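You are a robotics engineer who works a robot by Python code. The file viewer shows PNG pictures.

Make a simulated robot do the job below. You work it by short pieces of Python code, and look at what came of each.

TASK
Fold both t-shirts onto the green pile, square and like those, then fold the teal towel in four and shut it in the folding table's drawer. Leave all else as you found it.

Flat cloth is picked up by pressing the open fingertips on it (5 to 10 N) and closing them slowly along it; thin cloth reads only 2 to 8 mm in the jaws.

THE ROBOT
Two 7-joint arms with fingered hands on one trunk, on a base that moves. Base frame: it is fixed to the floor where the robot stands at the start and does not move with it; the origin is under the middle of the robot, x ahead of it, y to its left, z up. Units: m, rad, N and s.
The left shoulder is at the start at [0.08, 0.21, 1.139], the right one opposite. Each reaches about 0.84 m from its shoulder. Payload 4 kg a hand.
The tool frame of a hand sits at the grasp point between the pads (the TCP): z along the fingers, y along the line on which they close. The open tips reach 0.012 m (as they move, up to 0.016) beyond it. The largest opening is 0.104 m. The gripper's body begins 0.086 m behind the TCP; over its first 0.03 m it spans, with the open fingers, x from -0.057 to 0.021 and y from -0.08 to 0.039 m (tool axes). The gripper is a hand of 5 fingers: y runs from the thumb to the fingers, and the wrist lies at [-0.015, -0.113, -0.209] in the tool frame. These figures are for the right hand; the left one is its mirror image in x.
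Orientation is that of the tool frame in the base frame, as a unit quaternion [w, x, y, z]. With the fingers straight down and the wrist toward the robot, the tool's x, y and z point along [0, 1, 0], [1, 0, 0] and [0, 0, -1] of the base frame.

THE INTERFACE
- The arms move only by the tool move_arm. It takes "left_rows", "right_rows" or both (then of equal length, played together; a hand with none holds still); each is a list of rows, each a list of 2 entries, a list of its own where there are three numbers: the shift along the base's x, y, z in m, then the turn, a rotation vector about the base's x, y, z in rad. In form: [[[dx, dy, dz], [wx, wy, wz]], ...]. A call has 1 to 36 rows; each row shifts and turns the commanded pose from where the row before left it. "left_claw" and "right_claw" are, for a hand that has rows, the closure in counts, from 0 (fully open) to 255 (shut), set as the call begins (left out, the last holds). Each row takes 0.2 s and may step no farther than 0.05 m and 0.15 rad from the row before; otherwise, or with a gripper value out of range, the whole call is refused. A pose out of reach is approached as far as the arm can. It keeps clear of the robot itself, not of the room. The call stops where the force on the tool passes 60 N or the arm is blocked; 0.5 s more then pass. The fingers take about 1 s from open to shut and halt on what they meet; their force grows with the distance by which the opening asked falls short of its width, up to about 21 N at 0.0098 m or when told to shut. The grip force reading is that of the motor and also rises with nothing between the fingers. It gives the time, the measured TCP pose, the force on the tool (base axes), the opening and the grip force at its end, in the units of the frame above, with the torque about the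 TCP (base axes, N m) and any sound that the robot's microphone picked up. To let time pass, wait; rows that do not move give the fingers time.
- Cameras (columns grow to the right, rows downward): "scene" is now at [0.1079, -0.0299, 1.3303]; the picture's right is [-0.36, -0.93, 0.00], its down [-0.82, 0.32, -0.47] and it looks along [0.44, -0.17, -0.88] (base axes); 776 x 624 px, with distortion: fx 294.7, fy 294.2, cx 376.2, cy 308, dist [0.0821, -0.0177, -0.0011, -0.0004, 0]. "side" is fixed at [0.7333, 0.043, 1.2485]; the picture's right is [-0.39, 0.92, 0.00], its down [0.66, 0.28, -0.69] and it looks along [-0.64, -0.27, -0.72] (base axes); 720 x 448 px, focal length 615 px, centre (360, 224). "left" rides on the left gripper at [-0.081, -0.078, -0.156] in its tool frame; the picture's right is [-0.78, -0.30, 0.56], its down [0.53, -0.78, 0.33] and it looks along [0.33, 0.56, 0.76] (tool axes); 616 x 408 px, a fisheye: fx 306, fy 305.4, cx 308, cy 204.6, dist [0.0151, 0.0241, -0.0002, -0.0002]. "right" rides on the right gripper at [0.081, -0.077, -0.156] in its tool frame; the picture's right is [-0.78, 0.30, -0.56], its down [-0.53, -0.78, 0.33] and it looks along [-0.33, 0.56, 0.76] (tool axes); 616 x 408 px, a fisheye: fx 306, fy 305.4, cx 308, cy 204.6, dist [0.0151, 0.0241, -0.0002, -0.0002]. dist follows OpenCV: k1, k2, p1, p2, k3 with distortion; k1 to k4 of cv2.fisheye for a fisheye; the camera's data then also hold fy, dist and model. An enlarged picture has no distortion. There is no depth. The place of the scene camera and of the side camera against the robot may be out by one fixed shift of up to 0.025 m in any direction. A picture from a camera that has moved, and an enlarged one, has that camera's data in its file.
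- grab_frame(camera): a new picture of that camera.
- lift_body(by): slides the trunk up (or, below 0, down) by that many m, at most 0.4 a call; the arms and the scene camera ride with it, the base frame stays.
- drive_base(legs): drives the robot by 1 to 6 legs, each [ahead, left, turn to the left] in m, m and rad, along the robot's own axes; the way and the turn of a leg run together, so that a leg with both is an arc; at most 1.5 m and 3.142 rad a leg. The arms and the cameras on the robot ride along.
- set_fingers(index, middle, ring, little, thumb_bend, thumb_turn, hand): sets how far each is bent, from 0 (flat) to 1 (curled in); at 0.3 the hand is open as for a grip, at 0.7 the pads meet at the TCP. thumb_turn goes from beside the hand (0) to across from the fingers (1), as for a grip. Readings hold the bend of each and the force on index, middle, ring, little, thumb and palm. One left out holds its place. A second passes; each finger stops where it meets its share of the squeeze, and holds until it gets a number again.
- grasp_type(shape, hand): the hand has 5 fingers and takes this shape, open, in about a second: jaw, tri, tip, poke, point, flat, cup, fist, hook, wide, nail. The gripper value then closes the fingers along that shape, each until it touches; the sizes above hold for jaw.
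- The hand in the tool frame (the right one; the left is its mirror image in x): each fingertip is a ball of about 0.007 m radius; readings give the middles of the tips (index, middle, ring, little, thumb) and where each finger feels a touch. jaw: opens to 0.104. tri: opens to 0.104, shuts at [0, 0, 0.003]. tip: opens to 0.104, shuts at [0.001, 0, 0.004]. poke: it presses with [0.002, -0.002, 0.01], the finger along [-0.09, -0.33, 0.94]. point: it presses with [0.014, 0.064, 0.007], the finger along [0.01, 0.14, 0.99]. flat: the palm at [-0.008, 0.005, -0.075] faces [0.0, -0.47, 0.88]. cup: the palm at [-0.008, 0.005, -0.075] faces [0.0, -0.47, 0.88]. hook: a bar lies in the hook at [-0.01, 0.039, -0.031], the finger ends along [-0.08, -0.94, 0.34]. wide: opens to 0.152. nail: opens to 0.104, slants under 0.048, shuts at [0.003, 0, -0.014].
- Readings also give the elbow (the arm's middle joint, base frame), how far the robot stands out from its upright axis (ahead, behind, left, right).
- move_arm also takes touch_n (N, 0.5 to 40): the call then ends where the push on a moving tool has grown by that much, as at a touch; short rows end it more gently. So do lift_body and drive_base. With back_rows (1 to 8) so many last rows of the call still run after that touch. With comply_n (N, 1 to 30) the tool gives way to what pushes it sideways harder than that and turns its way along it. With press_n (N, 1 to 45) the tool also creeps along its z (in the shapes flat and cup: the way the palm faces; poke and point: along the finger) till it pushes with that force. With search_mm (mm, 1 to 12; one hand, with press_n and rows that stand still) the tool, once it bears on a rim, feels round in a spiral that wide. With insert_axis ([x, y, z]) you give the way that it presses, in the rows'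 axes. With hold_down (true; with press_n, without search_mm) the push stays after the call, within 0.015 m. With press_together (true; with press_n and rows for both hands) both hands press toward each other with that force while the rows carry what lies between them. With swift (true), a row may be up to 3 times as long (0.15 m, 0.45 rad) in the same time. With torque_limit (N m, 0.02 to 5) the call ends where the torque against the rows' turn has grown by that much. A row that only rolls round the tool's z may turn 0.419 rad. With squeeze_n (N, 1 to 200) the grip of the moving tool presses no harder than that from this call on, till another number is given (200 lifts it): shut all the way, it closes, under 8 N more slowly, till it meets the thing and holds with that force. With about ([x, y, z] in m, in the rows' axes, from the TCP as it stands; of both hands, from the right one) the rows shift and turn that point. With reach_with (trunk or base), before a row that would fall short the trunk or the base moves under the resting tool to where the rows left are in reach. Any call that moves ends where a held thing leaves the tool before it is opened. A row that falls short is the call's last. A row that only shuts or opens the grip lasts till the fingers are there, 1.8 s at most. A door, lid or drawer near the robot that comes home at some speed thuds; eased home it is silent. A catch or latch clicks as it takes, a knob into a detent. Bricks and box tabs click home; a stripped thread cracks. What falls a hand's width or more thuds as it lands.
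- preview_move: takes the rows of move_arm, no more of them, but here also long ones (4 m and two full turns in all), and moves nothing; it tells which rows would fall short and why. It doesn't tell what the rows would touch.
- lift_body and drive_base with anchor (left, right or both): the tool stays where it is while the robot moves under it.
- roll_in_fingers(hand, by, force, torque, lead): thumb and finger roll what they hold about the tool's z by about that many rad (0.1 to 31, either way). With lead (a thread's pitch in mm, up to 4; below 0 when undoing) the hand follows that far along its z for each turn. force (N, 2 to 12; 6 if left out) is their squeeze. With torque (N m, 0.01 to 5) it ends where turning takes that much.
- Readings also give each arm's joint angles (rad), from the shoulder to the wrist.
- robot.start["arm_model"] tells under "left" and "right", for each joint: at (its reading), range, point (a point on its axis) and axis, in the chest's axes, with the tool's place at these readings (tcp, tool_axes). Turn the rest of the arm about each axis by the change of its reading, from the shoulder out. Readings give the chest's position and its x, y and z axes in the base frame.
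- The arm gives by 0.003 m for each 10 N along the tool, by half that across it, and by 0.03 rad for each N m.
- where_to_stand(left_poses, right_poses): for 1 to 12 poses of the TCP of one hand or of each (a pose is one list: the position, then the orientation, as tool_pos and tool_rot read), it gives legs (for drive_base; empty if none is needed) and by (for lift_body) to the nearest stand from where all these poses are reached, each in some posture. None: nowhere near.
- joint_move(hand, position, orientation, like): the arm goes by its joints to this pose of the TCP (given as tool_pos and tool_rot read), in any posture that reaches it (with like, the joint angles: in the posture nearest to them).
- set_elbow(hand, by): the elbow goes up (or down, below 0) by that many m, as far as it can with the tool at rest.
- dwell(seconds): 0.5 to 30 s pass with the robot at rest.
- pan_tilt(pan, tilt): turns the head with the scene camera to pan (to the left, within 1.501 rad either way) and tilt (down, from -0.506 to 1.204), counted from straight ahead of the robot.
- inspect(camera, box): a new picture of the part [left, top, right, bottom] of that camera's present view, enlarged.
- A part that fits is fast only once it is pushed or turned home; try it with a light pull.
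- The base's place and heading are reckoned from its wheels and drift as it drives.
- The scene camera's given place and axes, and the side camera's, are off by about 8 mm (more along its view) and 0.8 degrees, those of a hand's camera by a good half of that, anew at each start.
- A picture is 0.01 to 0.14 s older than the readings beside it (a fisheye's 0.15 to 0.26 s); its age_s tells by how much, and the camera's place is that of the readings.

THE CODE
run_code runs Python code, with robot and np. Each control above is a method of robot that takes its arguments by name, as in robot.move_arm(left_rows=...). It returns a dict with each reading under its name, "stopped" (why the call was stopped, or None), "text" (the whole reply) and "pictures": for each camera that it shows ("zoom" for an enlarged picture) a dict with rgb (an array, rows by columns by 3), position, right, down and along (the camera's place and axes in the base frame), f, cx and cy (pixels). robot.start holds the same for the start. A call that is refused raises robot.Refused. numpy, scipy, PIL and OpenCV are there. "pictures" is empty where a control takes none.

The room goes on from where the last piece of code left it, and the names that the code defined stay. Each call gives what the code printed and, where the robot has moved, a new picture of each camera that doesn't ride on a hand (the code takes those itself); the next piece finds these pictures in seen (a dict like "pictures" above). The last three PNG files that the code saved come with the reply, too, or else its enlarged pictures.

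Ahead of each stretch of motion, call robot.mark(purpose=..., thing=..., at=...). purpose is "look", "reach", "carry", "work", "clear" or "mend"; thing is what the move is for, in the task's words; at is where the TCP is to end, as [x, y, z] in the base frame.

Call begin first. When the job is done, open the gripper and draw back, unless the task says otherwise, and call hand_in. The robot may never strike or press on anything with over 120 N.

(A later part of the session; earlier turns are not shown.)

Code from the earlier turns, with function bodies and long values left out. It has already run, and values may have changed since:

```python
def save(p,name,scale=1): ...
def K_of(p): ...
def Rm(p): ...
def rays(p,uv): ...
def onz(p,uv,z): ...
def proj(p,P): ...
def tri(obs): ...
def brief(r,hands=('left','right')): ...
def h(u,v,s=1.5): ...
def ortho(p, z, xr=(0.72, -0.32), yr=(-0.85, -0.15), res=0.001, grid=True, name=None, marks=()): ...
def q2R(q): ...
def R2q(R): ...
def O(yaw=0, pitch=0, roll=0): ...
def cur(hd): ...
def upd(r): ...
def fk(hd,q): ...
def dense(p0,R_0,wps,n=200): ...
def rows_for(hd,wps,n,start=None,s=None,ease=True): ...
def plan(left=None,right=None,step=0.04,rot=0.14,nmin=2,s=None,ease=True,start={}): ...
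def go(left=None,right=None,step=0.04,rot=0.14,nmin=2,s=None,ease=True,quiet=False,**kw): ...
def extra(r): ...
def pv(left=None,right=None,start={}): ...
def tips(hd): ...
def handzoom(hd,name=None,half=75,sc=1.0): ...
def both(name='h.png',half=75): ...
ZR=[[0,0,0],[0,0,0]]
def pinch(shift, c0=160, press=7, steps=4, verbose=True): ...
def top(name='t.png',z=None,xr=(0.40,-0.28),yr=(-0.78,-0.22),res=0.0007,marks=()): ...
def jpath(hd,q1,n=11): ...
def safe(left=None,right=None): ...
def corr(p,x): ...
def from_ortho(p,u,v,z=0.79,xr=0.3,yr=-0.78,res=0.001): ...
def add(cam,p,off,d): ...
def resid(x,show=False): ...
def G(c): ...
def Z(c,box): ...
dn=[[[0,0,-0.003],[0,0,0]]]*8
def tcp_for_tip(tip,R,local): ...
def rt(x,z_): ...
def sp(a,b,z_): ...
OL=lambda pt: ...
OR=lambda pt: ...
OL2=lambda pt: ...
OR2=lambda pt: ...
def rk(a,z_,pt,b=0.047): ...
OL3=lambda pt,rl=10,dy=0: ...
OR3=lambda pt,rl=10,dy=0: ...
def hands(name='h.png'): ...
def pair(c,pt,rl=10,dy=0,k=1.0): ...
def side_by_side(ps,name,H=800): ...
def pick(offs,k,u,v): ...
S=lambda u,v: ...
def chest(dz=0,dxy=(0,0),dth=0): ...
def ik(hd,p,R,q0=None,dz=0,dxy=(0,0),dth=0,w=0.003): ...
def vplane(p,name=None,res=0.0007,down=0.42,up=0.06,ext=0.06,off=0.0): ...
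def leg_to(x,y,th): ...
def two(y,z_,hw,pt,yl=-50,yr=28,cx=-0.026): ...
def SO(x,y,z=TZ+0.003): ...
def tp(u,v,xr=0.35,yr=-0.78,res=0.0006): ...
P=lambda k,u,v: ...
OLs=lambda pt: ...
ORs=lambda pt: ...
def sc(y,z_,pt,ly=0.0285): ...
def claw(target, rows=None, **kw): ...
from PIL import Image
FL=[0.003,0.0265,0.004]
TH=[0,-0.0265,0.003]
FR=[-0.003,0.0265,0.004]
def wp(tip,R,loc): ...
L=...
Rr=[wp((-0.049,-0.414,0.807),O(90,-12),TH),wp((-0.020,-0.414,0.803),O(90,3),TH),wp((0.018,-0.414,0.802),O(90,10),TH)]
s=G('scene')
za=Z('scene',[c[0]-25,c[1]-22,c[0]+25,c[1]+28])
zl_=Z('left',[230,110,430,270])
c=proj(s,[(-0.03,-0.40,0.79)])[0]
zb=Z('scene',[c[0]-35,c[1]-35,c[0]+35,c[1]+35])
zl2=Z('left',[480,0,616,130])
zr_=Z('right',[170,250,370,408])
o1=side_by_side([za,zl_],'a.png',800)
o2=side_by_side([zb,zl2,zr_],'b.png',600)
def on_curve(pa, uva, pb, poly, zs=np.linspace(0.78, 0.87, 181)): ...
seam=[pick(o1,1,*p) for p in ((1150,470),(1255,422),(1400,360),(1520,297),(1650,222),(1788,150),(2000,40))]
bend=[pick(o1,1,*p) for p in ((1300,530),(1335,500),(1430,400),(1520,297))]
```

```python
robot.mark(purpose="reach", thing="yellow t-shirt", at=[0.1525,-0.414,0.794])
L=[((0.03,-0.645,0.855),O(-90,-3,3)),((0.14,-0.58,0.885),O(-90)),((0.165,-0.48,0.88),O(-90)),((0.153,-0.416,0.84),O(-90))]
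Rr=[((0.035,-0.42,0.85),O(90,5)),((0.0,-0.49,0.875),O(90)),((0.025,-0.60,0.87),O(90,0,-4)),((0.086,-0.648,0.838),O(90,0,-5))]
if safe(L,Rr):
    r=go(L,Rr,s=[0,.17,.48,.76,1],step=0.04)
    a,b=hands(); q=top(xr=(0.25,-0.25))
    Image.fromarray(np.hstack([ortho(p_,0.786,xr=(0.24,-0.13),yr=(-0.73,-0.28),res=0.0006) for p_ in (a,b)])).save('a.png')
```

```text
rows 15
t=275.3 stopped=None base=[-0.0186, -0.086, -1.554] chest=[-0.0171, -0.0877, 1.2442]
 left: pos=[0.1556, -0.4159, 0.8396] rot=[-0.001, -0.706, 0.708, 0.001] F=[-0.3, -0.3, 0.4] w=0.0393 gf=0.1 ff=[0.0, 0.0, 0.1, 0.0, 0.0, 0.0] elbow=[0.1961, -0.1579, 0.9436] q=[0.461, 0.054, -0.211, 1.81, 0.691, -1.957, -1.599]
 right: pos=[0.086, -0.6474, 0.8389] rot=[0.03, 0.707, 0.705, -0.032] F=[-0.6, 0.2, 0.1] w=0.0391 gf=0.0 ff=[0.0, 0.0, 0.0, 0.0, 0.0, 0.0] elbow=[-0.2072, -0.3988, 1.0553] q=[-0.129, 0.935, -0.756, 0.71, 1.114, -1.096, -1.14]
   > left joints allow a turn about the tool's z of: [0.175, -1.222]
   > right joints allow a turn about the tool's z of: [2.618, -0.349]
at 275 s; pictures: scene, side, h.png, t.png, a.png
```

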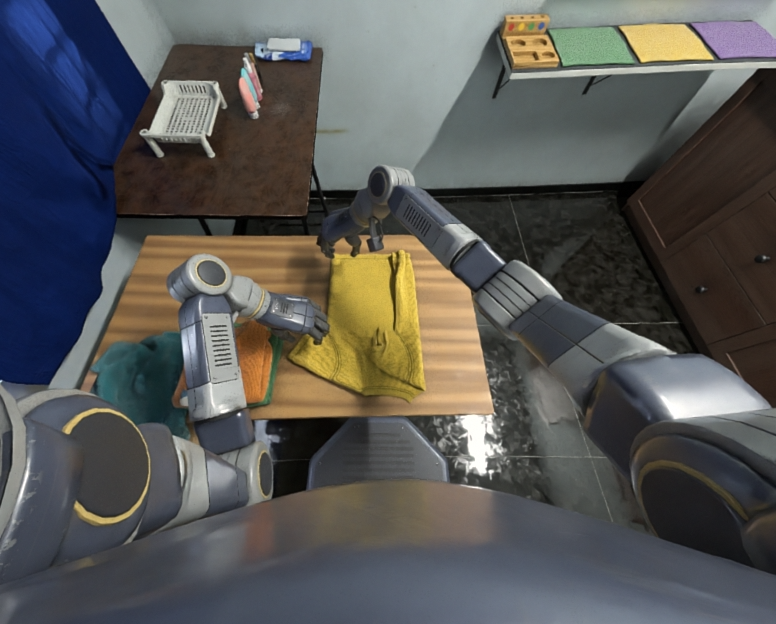

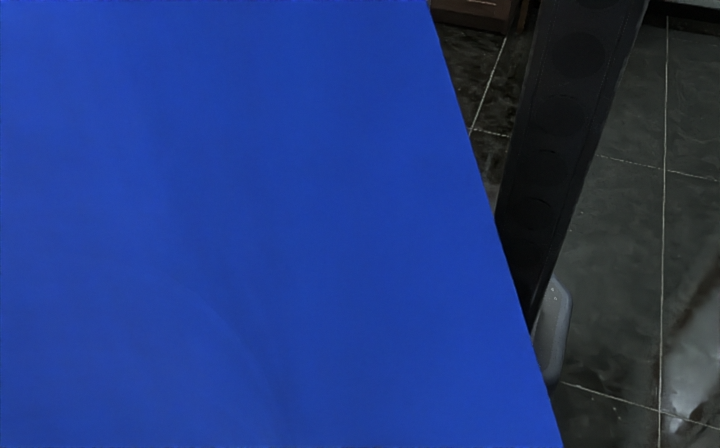

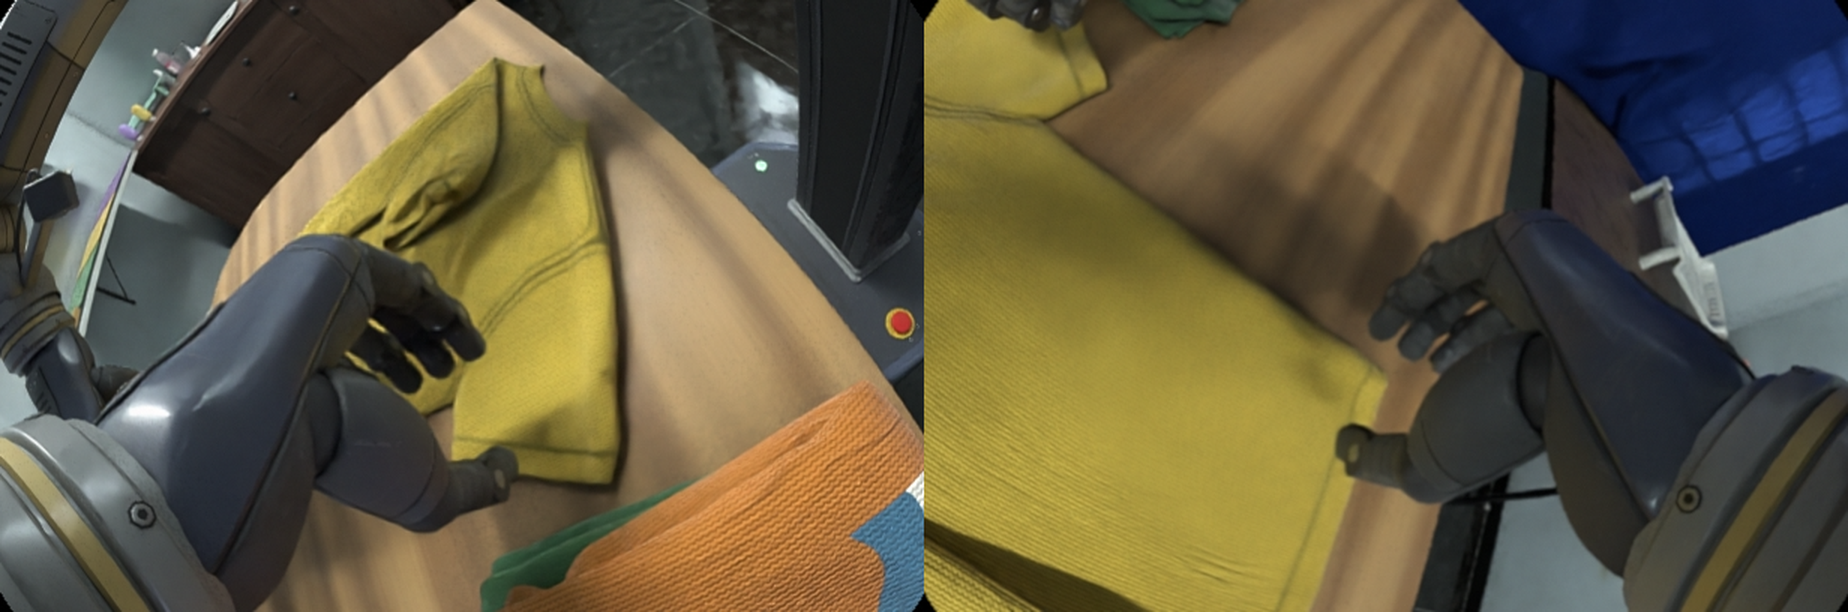

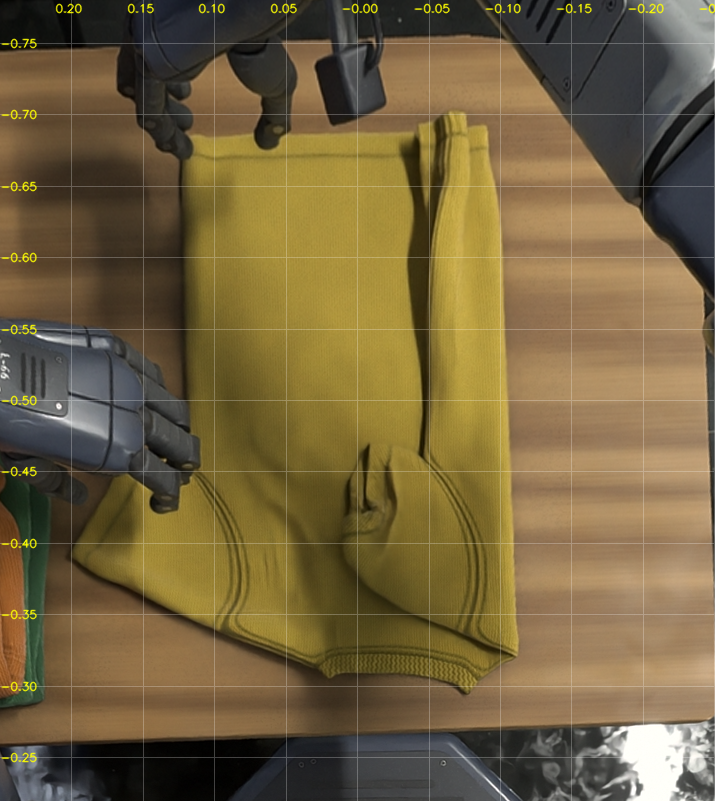

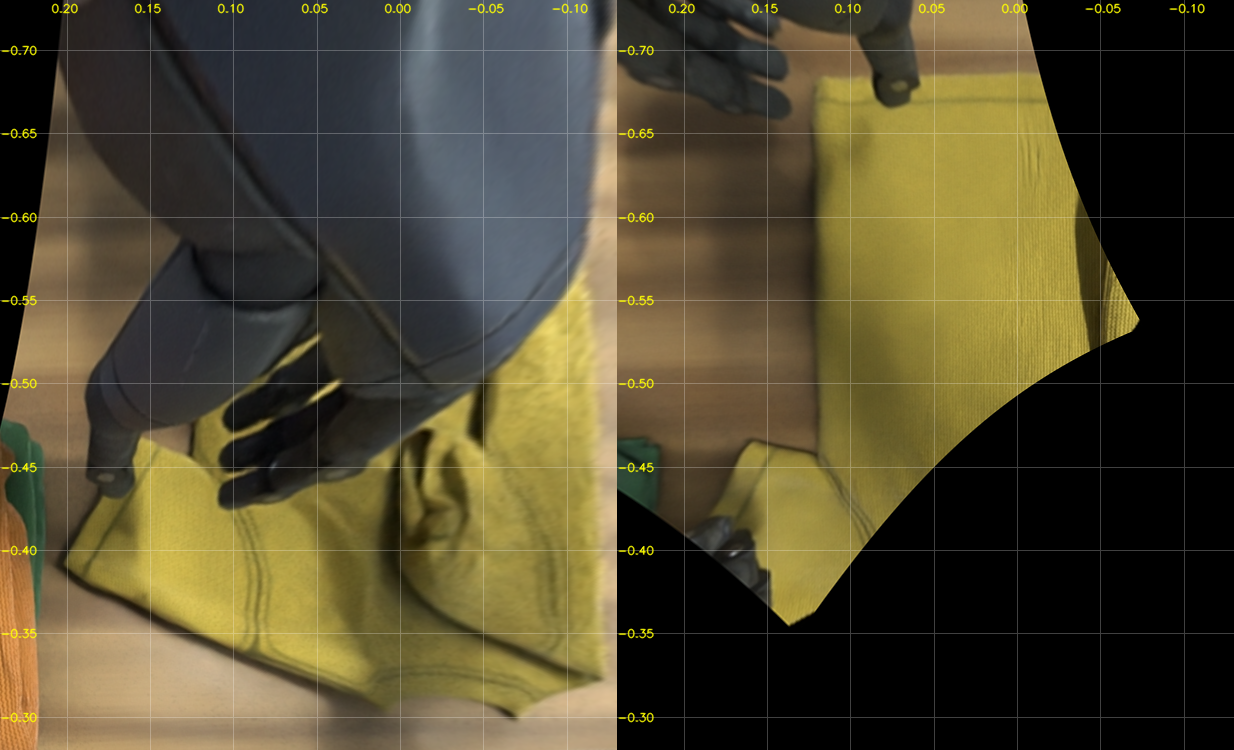

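```python
L=[((0.1525,-0.413,0.803),O(-90))]; Rr=[((0.0905,-0.649,0.803),O(90,0,-5))]
if safe(L,Rr):
    r=go(L,Rr,step=0.025,quiet=True)
    r=upd(robot.move_arm(left_rows=dn,right_rows=dn,touch_n=2.5)); brief(r)
    robot.mark(purpose="work", thing="yellow t-shirt", at=[-0.01,-0.414,0.815])
    r=pinch({'left':(-0.017,0),'right':(-0.016,0)},c0=160,steps=3)
    both('a.png',half=90)
    if not r['stopped'] and r['left_width']>0.002 and r['right_width']>0.002:
        pl,_=cur('left'); pr,_=cur('right'); xe=0.126-pl[0]; print(pl,pr,xe)
        L=[((pl[0]-0.021,-0.413,0.832),O(-90,-5)),((0.061,-0.4135,0.857),O(-90,-15)),((xe+0.021,-0.414,0.843),O(-90,-25)),((xe,-0.4145,0.817),O(-90,-30))]
        Rr=[((pr[0]-0.003,-0.650,0.809),O(90,5,-5)),((pr[0]-0.015,-0.650,0.822),O(90,14,-4)),((pr[0]-0.031,-0.650,0.822),O(90,23,-3)),((pr[0]-0.041,-0.650,0.817),O(90,30,-2))]
        if safe(L,Rr):
            r=go(L,Rr,step=0.02,s=[0,.2,.5,.8,1])
            both('b.png',half=120); top(xr=(0.25,-0.25))
```

```text
> left joints allow a turn about the tool's z of: [0.349, -1.047]
   > right joints allow a turn about the tool's z of: [2.443, -0.175]
t=278.4 stopped=stopped in row 5 (left hand): the force on the tool changed by as much as was asked; the commanded pose now lies on the row's line, as far along as the tool got base=[-0.0186, -0.086, -1.554] chest=[-0.0171, -0.0875, 1.2442]
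 left: pos=[0.1507, -0.4138, 0.7935] rot=[-0.001, -0.706, 0.708, 0.0] F=[-0.6, 0.5, 1.4] w=0.0385 gf=0.1 ff=[0.0, 0.0, 0.0, 0.0, 0.0, 0.1] elbow=[0.1895, -0.1417, 0.9421] q=[0.456, 0.0, -0.209, 1.703, 0.648, -1.831, -1.7]
 right: pos=[0.0902, -0.6499, 0.7936] rot=[0.034, 0.705, 0.707, -0.03] F=[0.1, -0.1, 0.8] w=0.0391 gf=0.1 ff=[0.0, 0.0, 0.0, 0.1, 0.0, 0.0] elbow=[-0.1903, -0.3986, 1.0524] q=[-0.206, 0.935, -0.707, 0.51, 1.171, -1.0, -1.3]
t=279.5 stopped=None base=[-0.0186, -0.086, -1.554] chest=[-0.0166, -0.0854, 1.2445]
 left: pos=[0.1502, -0.4151, 0.7936] rot=[-0.003, -0.706, 0.708, 0.0] F=[-0.1, -1.0, 5.5] w=0.0386 gf=0.1 ff=[0.0, 0.0, 0.0, 0.0, 0.0, 0.0] elbow=[0.1887, -0.1434, 0.9472] q=[0.456, 0.002, -0.209, 1.698, 0.649, -1.826, -1.703]
 right: pos=[0.0897, -0.6483, 0.793] rot=[0.034, 0.706, 0.707, -0.03] F=[-0.9, 1.5, 6.2] w=0.0397 gf=0.1 ff=[0.1, 0.0, 0.0, 0.0, 0.0, 0.0] elbow=[-0.1859, -0.3973, 1.0528] q=[-0.215, 0.941, -0.702, 0.49, 1.176, -0.995, -1.311]
   > left joints allow a turn about the tool's z of: [3.142, -0.873]
   > right joints allow a turn about the tool's z of: [2.443, -0.175]
191 280.5 None [('left', [0.1443, -0.4147, 0.7916], [-0.9, -0.1, 4.4], 0.0236, 6.5, [0.0, 0.0, 0.1, 0.0, 0.0, 0.0]), ('right', [0.0851, -0.6493, 0.7906], [0.2, 0.8, 5.0], 0.0229, 6.7, [0.0, 0.1, 0.1, 0.1, 0.1, 0.1])]
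223 281.7 None [('left', [0.1388, -0.4136, 0.7918], [0.4, 0.3, 5.8], 0.0141, 6.5, [0.1, 0.1, 0.0, 0.0, 0.0, 0.0]), ('right', [0.0817, -0.65, 0.7912], [1.6, -0.3, 7.1], 0.0115, 3.6, [0.1, 0.0, 0.0, 0.0, 0.0, 0.0])]
255 282.6 None [('left', [0.1327, -0.4134, 0.791], [0.9, -1.4, 7.5], 0.0081, 21.3, [0.0, 0.0, 0.0, 0.0, 0.1, 0.1]), ('right', [0.077, -0.6484, 0.7919], [1.7, 1.7, 8.9], 0.0054, 21.6, [0.1, 0.1, 0.1, 0.0, 0.0, 0.1])]
[ 0.1327 -0.4134  0.791 ] [ 0.077  -0.6484  0.7919] -0.0067000000000000115
rows 13
t=285.6 stopped=None base=[-0.0186, -0.086, -1.554] chest=[-0.0177, -0.087, 1.2441]
 left: pos=[-0.0059, -0.4166, 0.8161] rot=[-0.185, 0.684, -0.681, 0.184] F=[0.9, 0.1, 0.5] w=0.0006 gf=20.5 ff=[0.1, 0.1, 0.1, 0.0, 0.0, 0.0] elbow=[0.1945, -0.2349, 0.9547] q=[-0.145, 0.304, -0.654, 1.609, 0.271, -1.759, -0.73]
 right: pos=[0.034, -0.6504, 0.8125] rot=[0.19, 0.686, 0.681, 0.17] F=[1.1, 0.3, -0.5] w=0.0008 gf=21.1 ff=[0.0, 0.1, 0.0, 0.1, 0.0, 0.0] elbow=[-0.2283, -0.3759, 1.0258] q=[-0.01, 0.829, -0.407, 0.407, 1.562, -1.237, -1.861]
   > left joints allow a turn about the tool's z of: [1.396, -1.92]
   > right joints allow a turn about the tool's z of: [1.92, -0.175]
at 287 s; pictures: scene, side, a.png, b.png, t.png
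```

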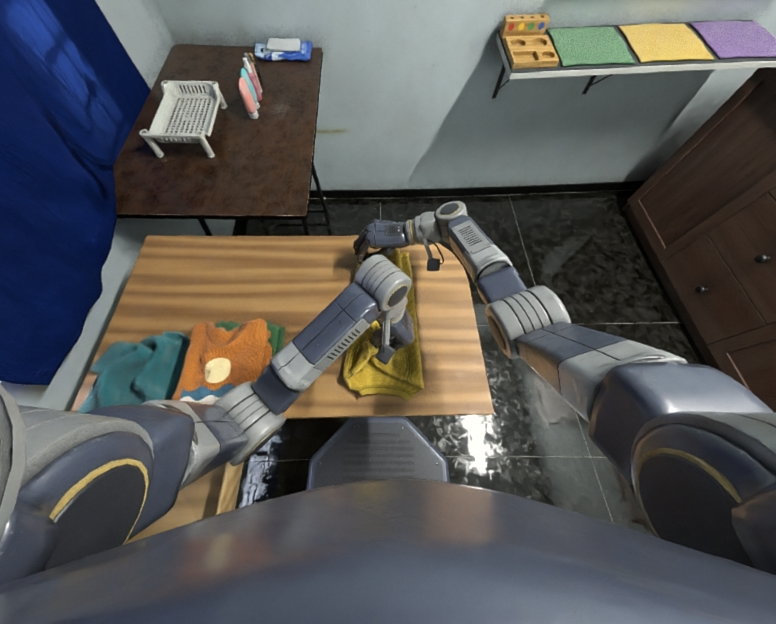

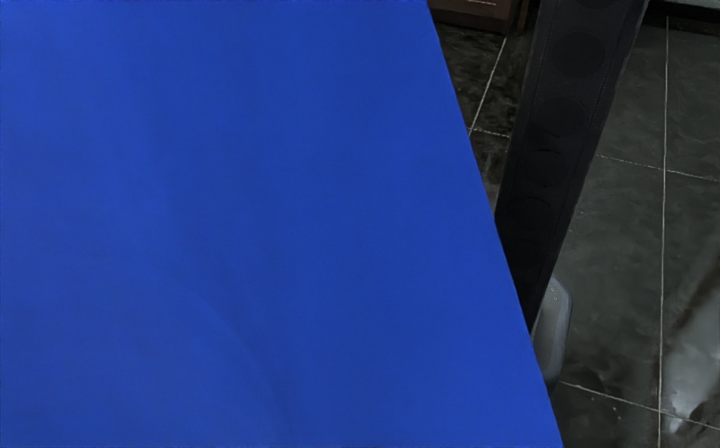

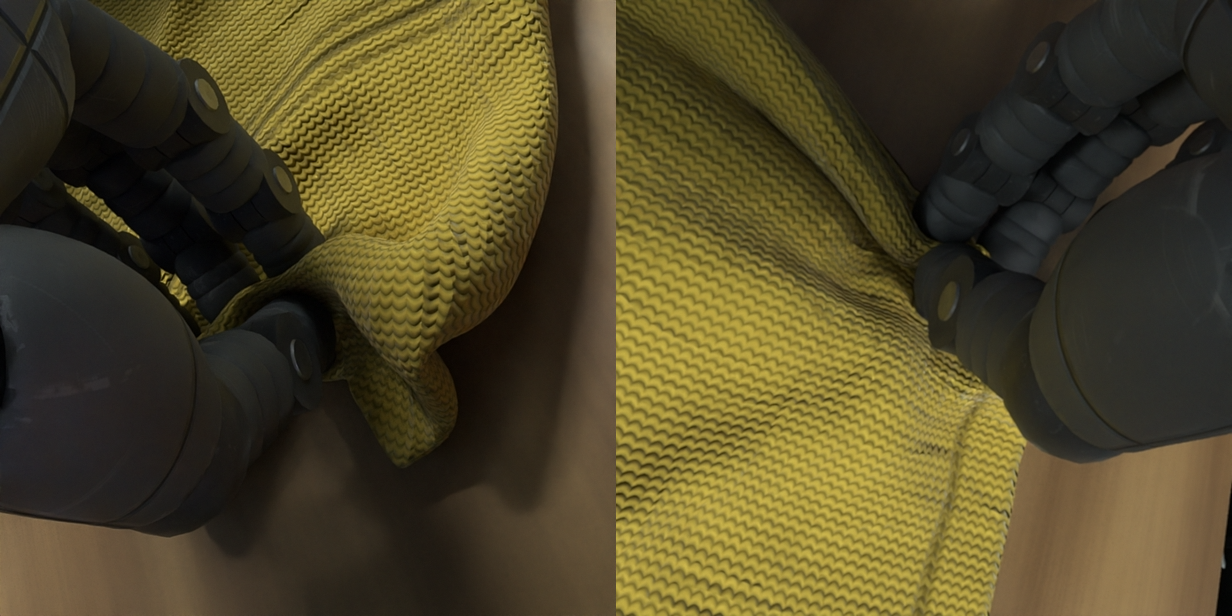

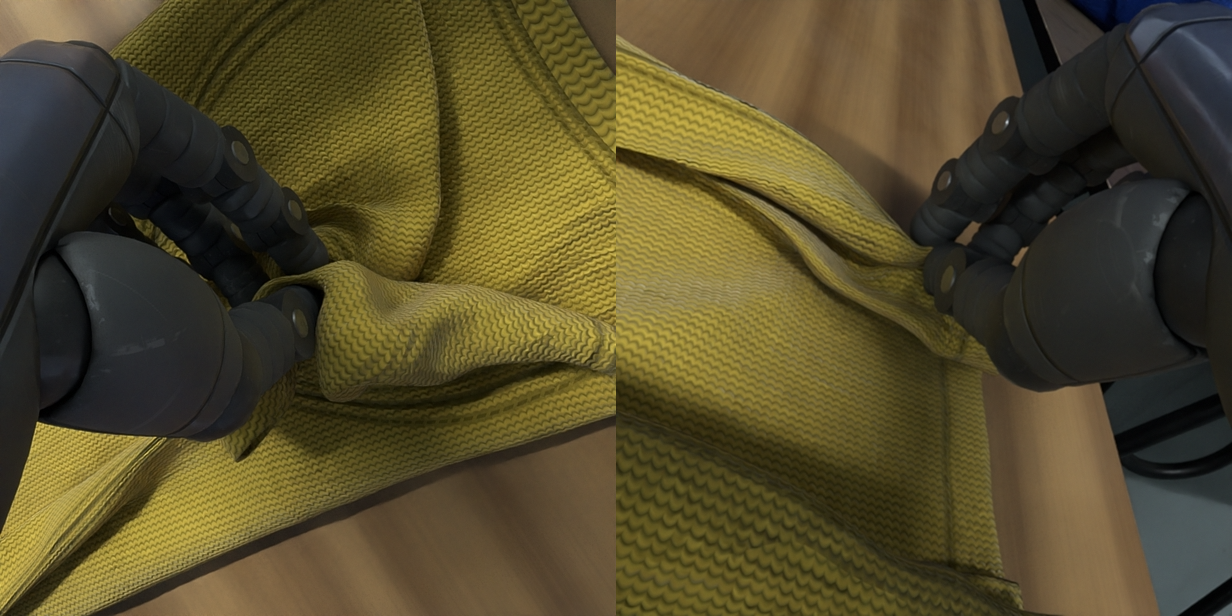

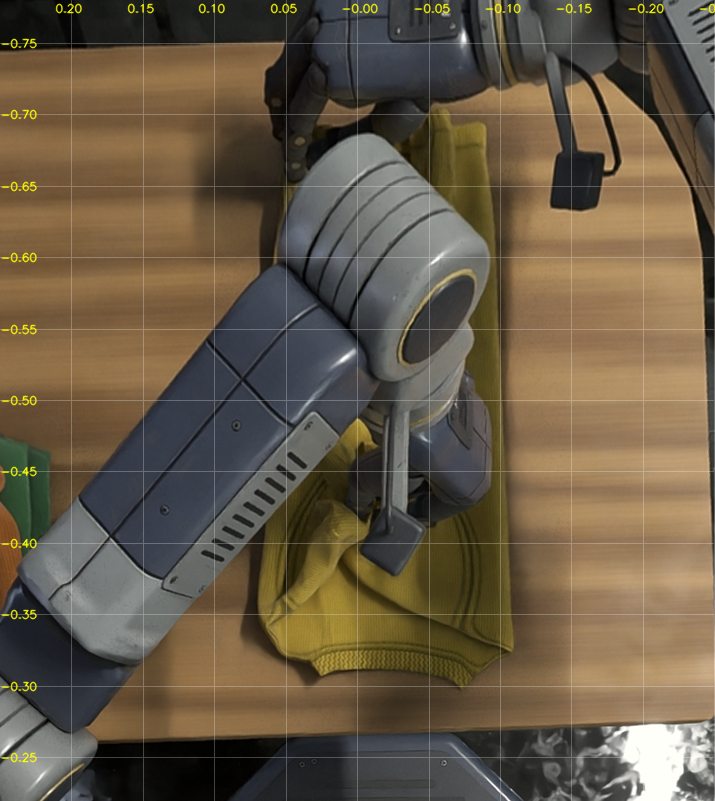

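```python
robot.mark(purpose="work", thing="yellow t-shirt", at=[-0.09,-0.41,0.815])
r=go([((-0.015,-0.415,0.816),O(-90,-24))],[((0.034,-0.650,0.811),O(90,22,-2))],quiet=True)
Rr=[wp((0.046,-0.653,0.805),O(90,10,-3),FR),wp((0.022,-0.653,0.799),O(90,0,-3),FR),wp((-0.015,-0.653,0.798),O(90,-8,-3),FR)]
L=[wp((0.0,-0.412,0.809),O(-90,-8),TH),wp((-0.028,-0.408,0.808),O(-90,4),TH),wp((-0.066,-0.405,0.807),O(-90,10),TH)]
if safe(L,Rr):
    r=go(L,Rr,step=0.013,s=[0,.33,.66,1],left_claw=160,right_claw=160)
    print(tips('left').round(3),tips('right').round(3))
    hands(); both('b.png',half=120); top(xr=(0.25,-0.25))
```

```text
> left joints allow a turn about the tool's z of: [1.396, -1.92]
   > right joints allow a turn about the tool's z of: [1.745, -0.349]
rows 10
t=291.6 stopped=None base=[-0.0186, -0.086, -1.554] chest=[-0.0168, -0.0866, 1.2461]
 left: pos=[-0.0925, -0.405, 0.8148] rot=[-0.063, -0.703, 0.706, 0.064] F=[0.4, 0.5, 0.6] w=0.038 gf=0.1 ff=[0.0, 0.0, 0.0, 0.1, 0.1, 0.0] elbow=[0.2039, -0.1619, 0.9435] q=[-0.005, 0.058, -0.525, 1.644, 0.754, -1.29, -1.115]
 right: pos=[-0.042, -0.6506, 0.8078] rot=[-0.033, 0.702, 0.708, -0.068] F=[-0.1, -0.8, 0.8] w=0.0381 gf=0.0 ff=[0.0, 0.0, 0.0, 0.1, 0.0, 0.0] elbow=[-0.2593, -0.3837, 1.0406] q=[0.098, 0.869, -0.782, 0.773, 1.03, -1.257, -1.258]
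   > left joints allow a turn about the tool's z of: [1.92, -2.618]
   > right joints allow a turn about the tool's z of: [2.967, -0.524]
[[-0.118 -0.398  0.816]
 [-0.119 -0.416  0.815]
 [-0.119 -0.432  0.819]
 [-0.119 -0.447  0.832]
 [-0.067 -0.406  0.807]] [[-0.016 -0.644  0.8  ]
 [-0.015 -0.662  0.8  ]
 [-0.015 -0.678  0.805]
 [-0.011 -0.692  0.818]
 [-0.07  -0.651  0.809]]
at 292 s; pictures: scene, side, h.png, b.png, t.png
```

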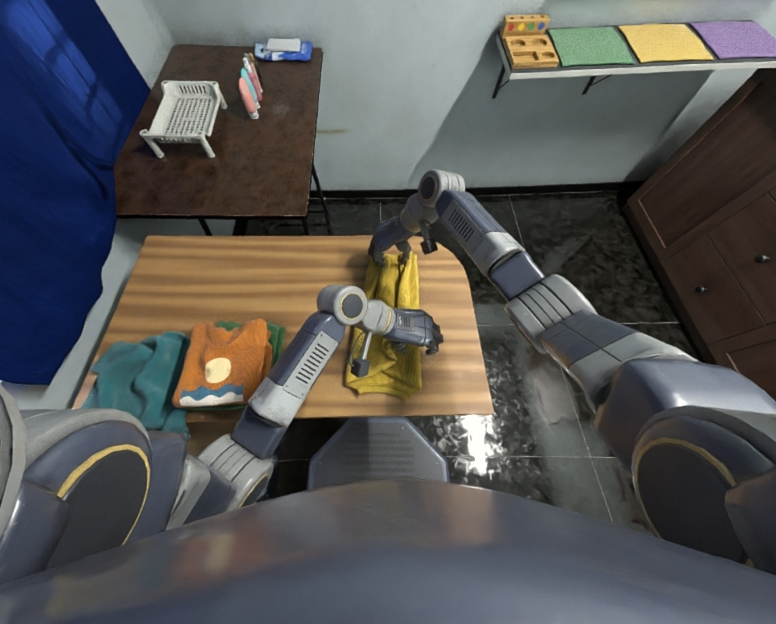

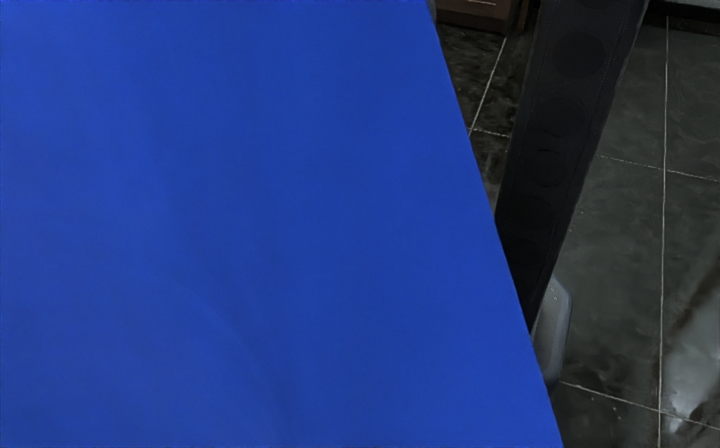

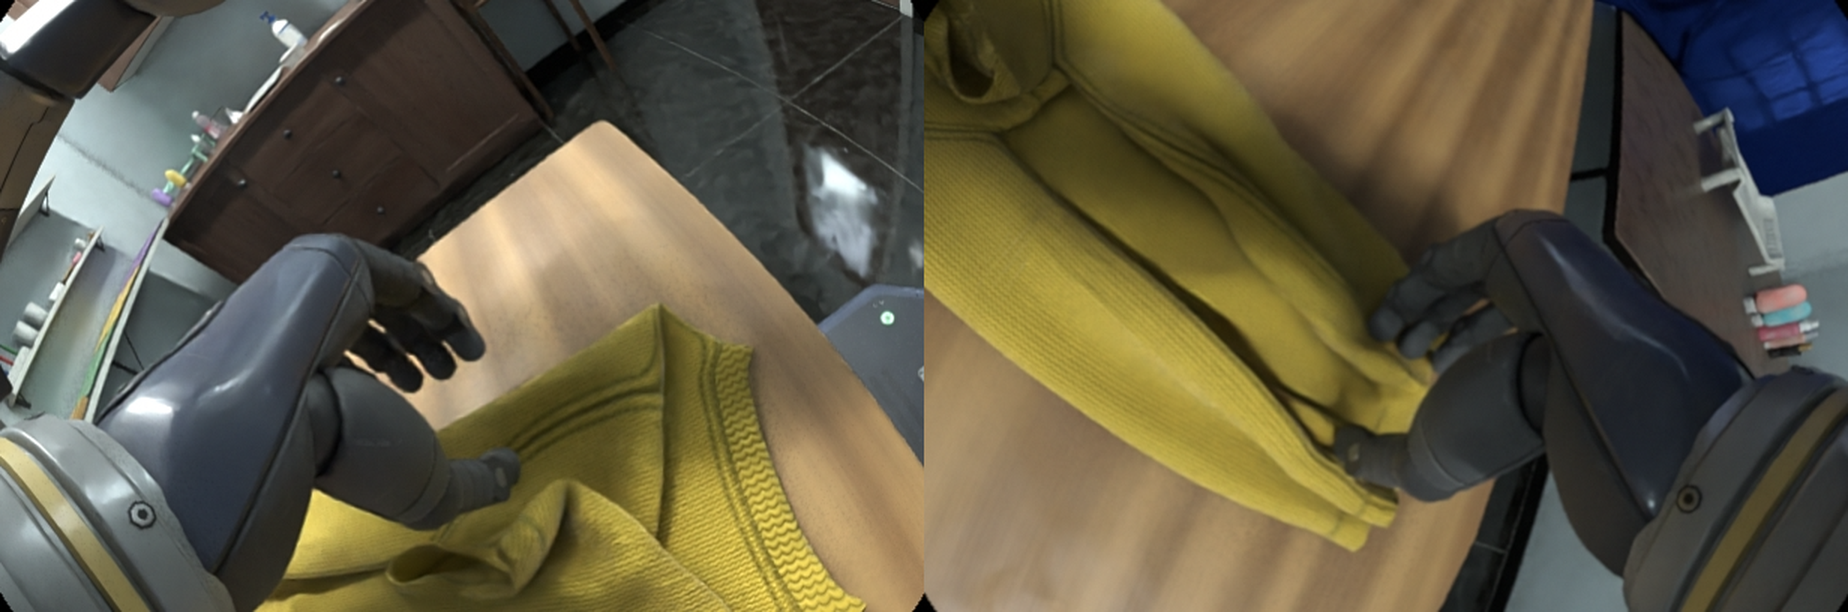

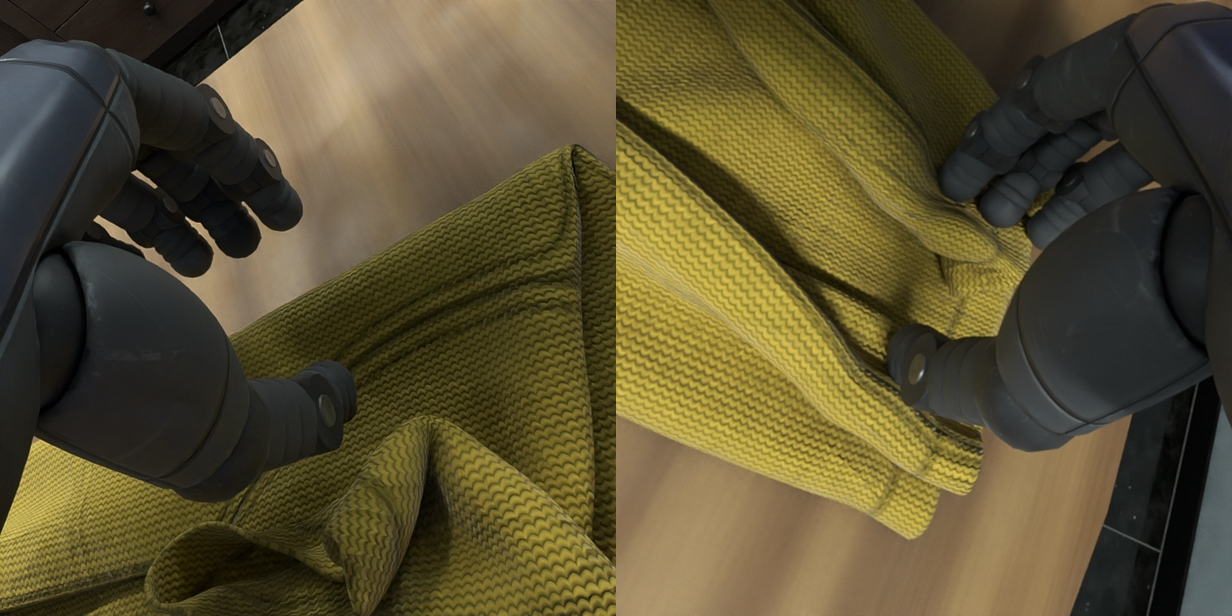

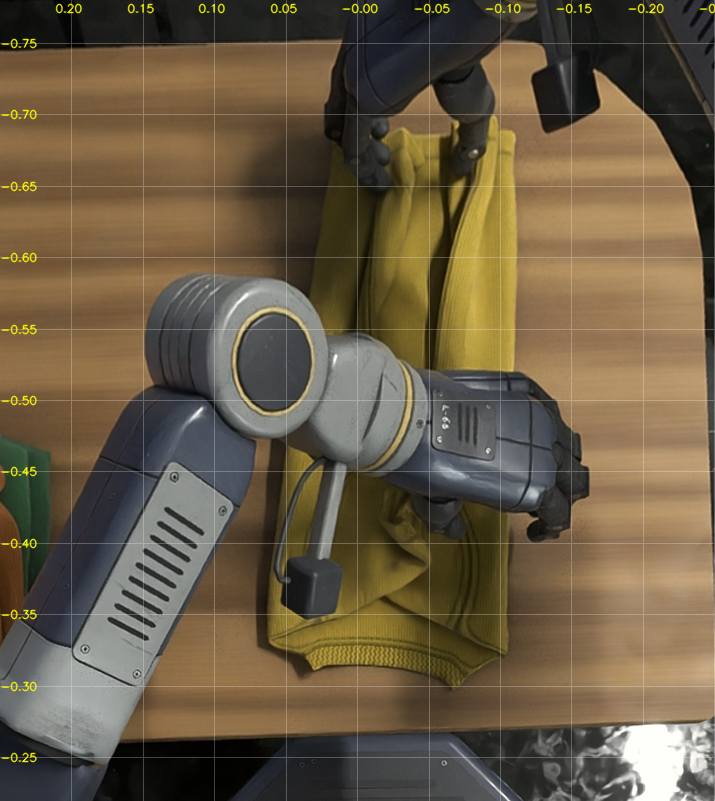

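```python
s=G('scene'); c=proj(s,[(-0.045,-0.63,0.79)])[0]; za=Z('scene',[c[0]-38,c[1]-28,c[0]+38,c[1]+32])
zr_=Z('right',[150,100,400,380]); o1=side_by_side([za,zr_],'a.png',850); print(o1)
ortho(za,0.792,xr=(0.07,-0.14),yr=(-0.72,-0.52),res=0.00025,name='b.png');
```

```text
[(0, 1.3535031847133758), (1050, 1.37987012987013)]
at 292 s; pictures: a.png, b.png
```

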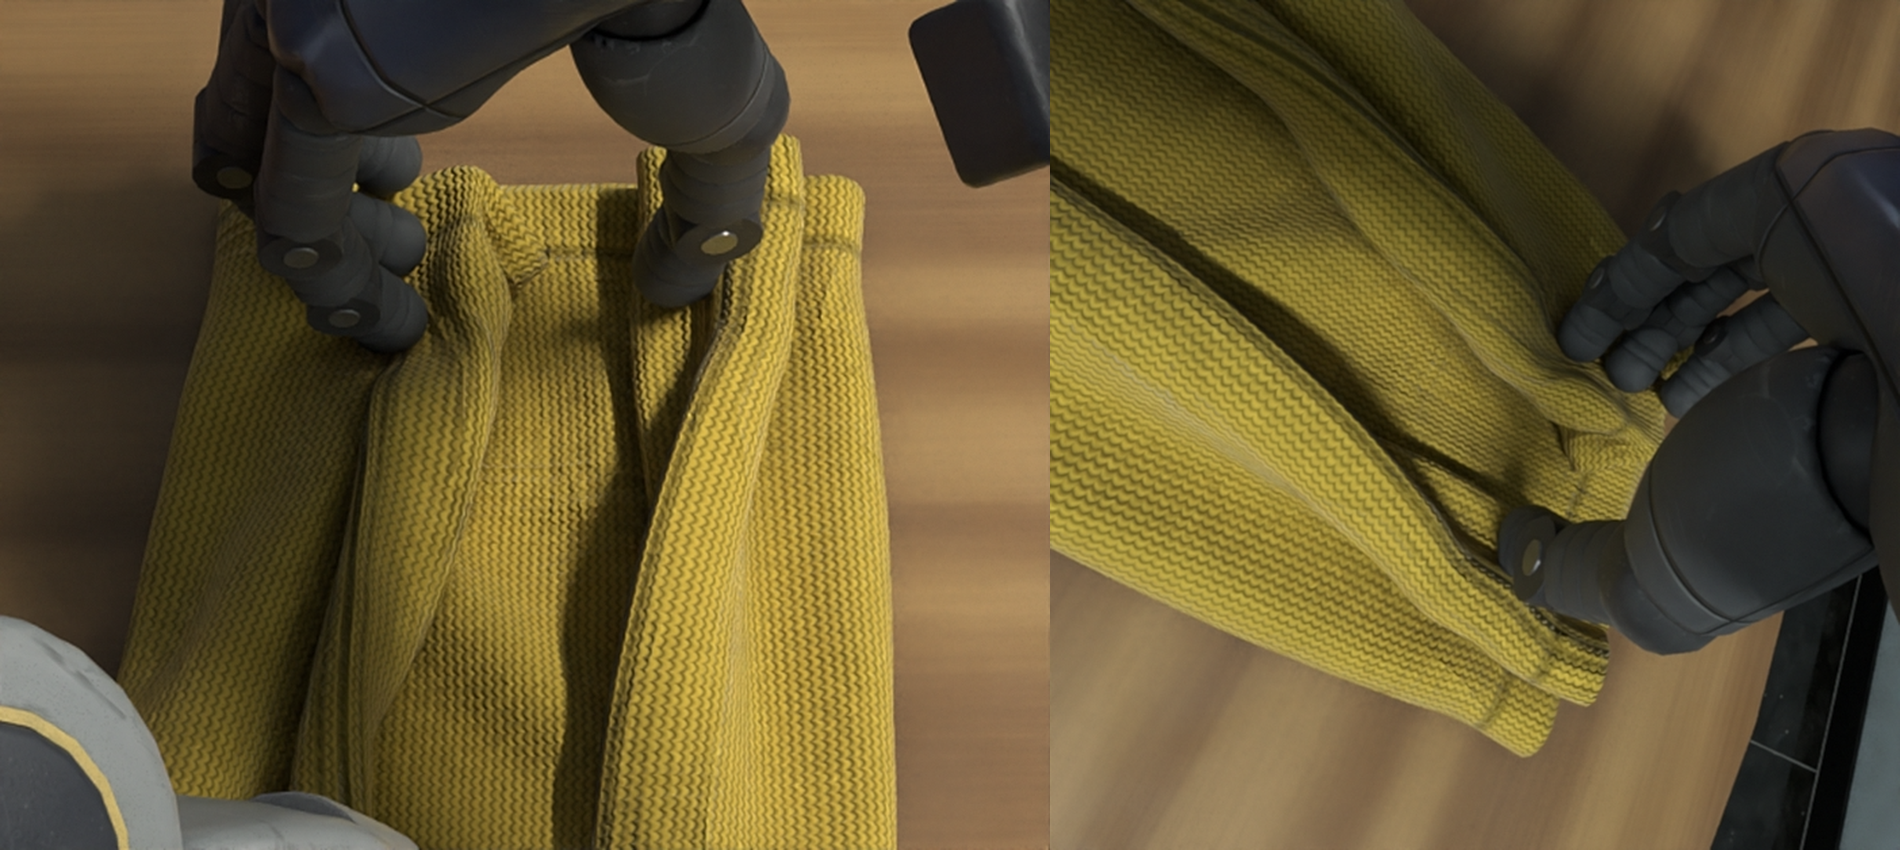

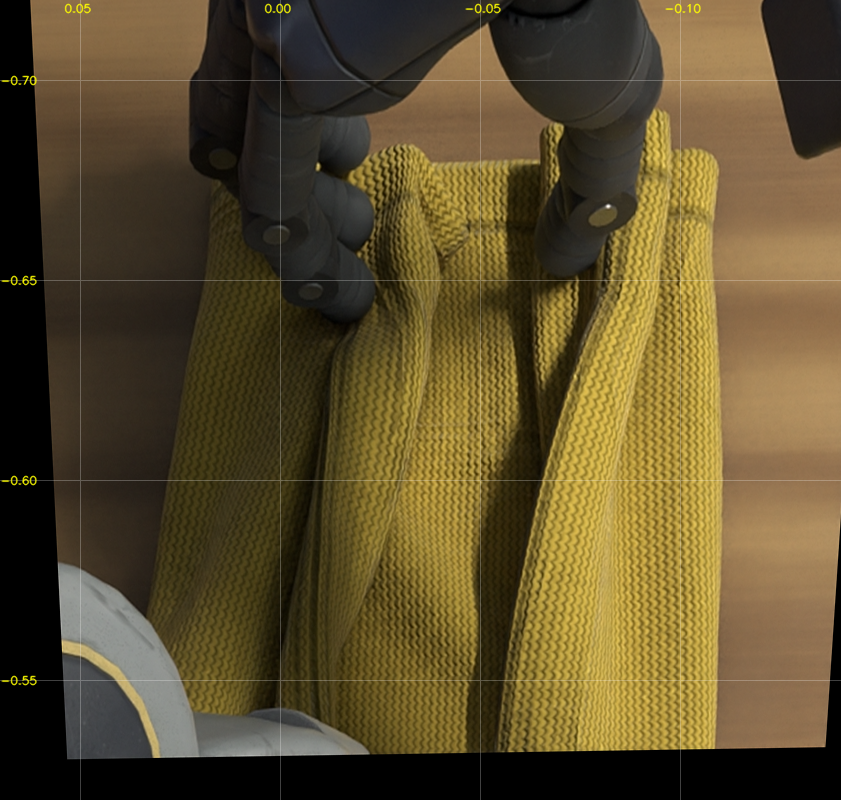

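```python
robot.mark(purpose="mend", thing="yellow t-shirt", at=[-0.024,-0.648,0.797])
r=go(None,[((-0.040,-0.648,0.801),O(90,0,-2))],quiet=True)
r=upd(robot.move_arm(right_rows=[ZR]*3,press_n=2)); brief(r,['right'])
for c_ in (133,106,80):
    r=upd(robot.move_arm(right_rows=[[[0.004,0,0],[0,0,0]],[[0.002,0,0],[0,0,0]]],right_claw=c_,press_n=2))
    print(r['right_tool_pos'],r['right_width'],r['right_force'],r['stopped'])
s=G('scene'); c=proj(s,[(-0.045,-0.63,0.79)])[0]; za=Z('scene',[c[0]-38,c[1]-28,c[0]+38,c[1]+32])
zr_=Z('right',[150,100,400,380]); o1=side_by_side([za,zr_],'a.png',850); print(o1)
top(xr=(0.25,-0.25));
```

```text
> right joints allow a turn about the tool's z of: [3.142, -0.524]
t=293.7 stopped=None base=[-0.0186, -0.086, -1.554] chest=[-0.0169, -0.0864, 1.2461]
 right: pos=[-0.0405, -0.6475, 0.8003] rot=[0.01, 0.707, 0.708, -0.012] F=[0.0, -1.0, 0.8] w=0.038 gf=0.1 ff=[0.0, 0.0, 0.0, 0.0, 0.0, 0.0] elbow=[-0.2587, -0.3755, 1.0314] q=[0.124, 0.829, -0.71, 0.733, 1.134, -1.237, -1.389]
[-0.0343, -0.6479, 0.7989] 0.0526 [-0.1, -0.7, 1.0] None
[-0.028, -0.6475, 0.7978] 0.0591 [-0.5, -0.6, 0.7] None
[-0.0214, -0.6483, 0.7972] 0.072 [0.3, -0.1, 0.0] None
[(0, 1.3535031847133758), (1050, 1.37987012987013)]
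at 297 s; pictures: scene, side, a.png, t.png
```

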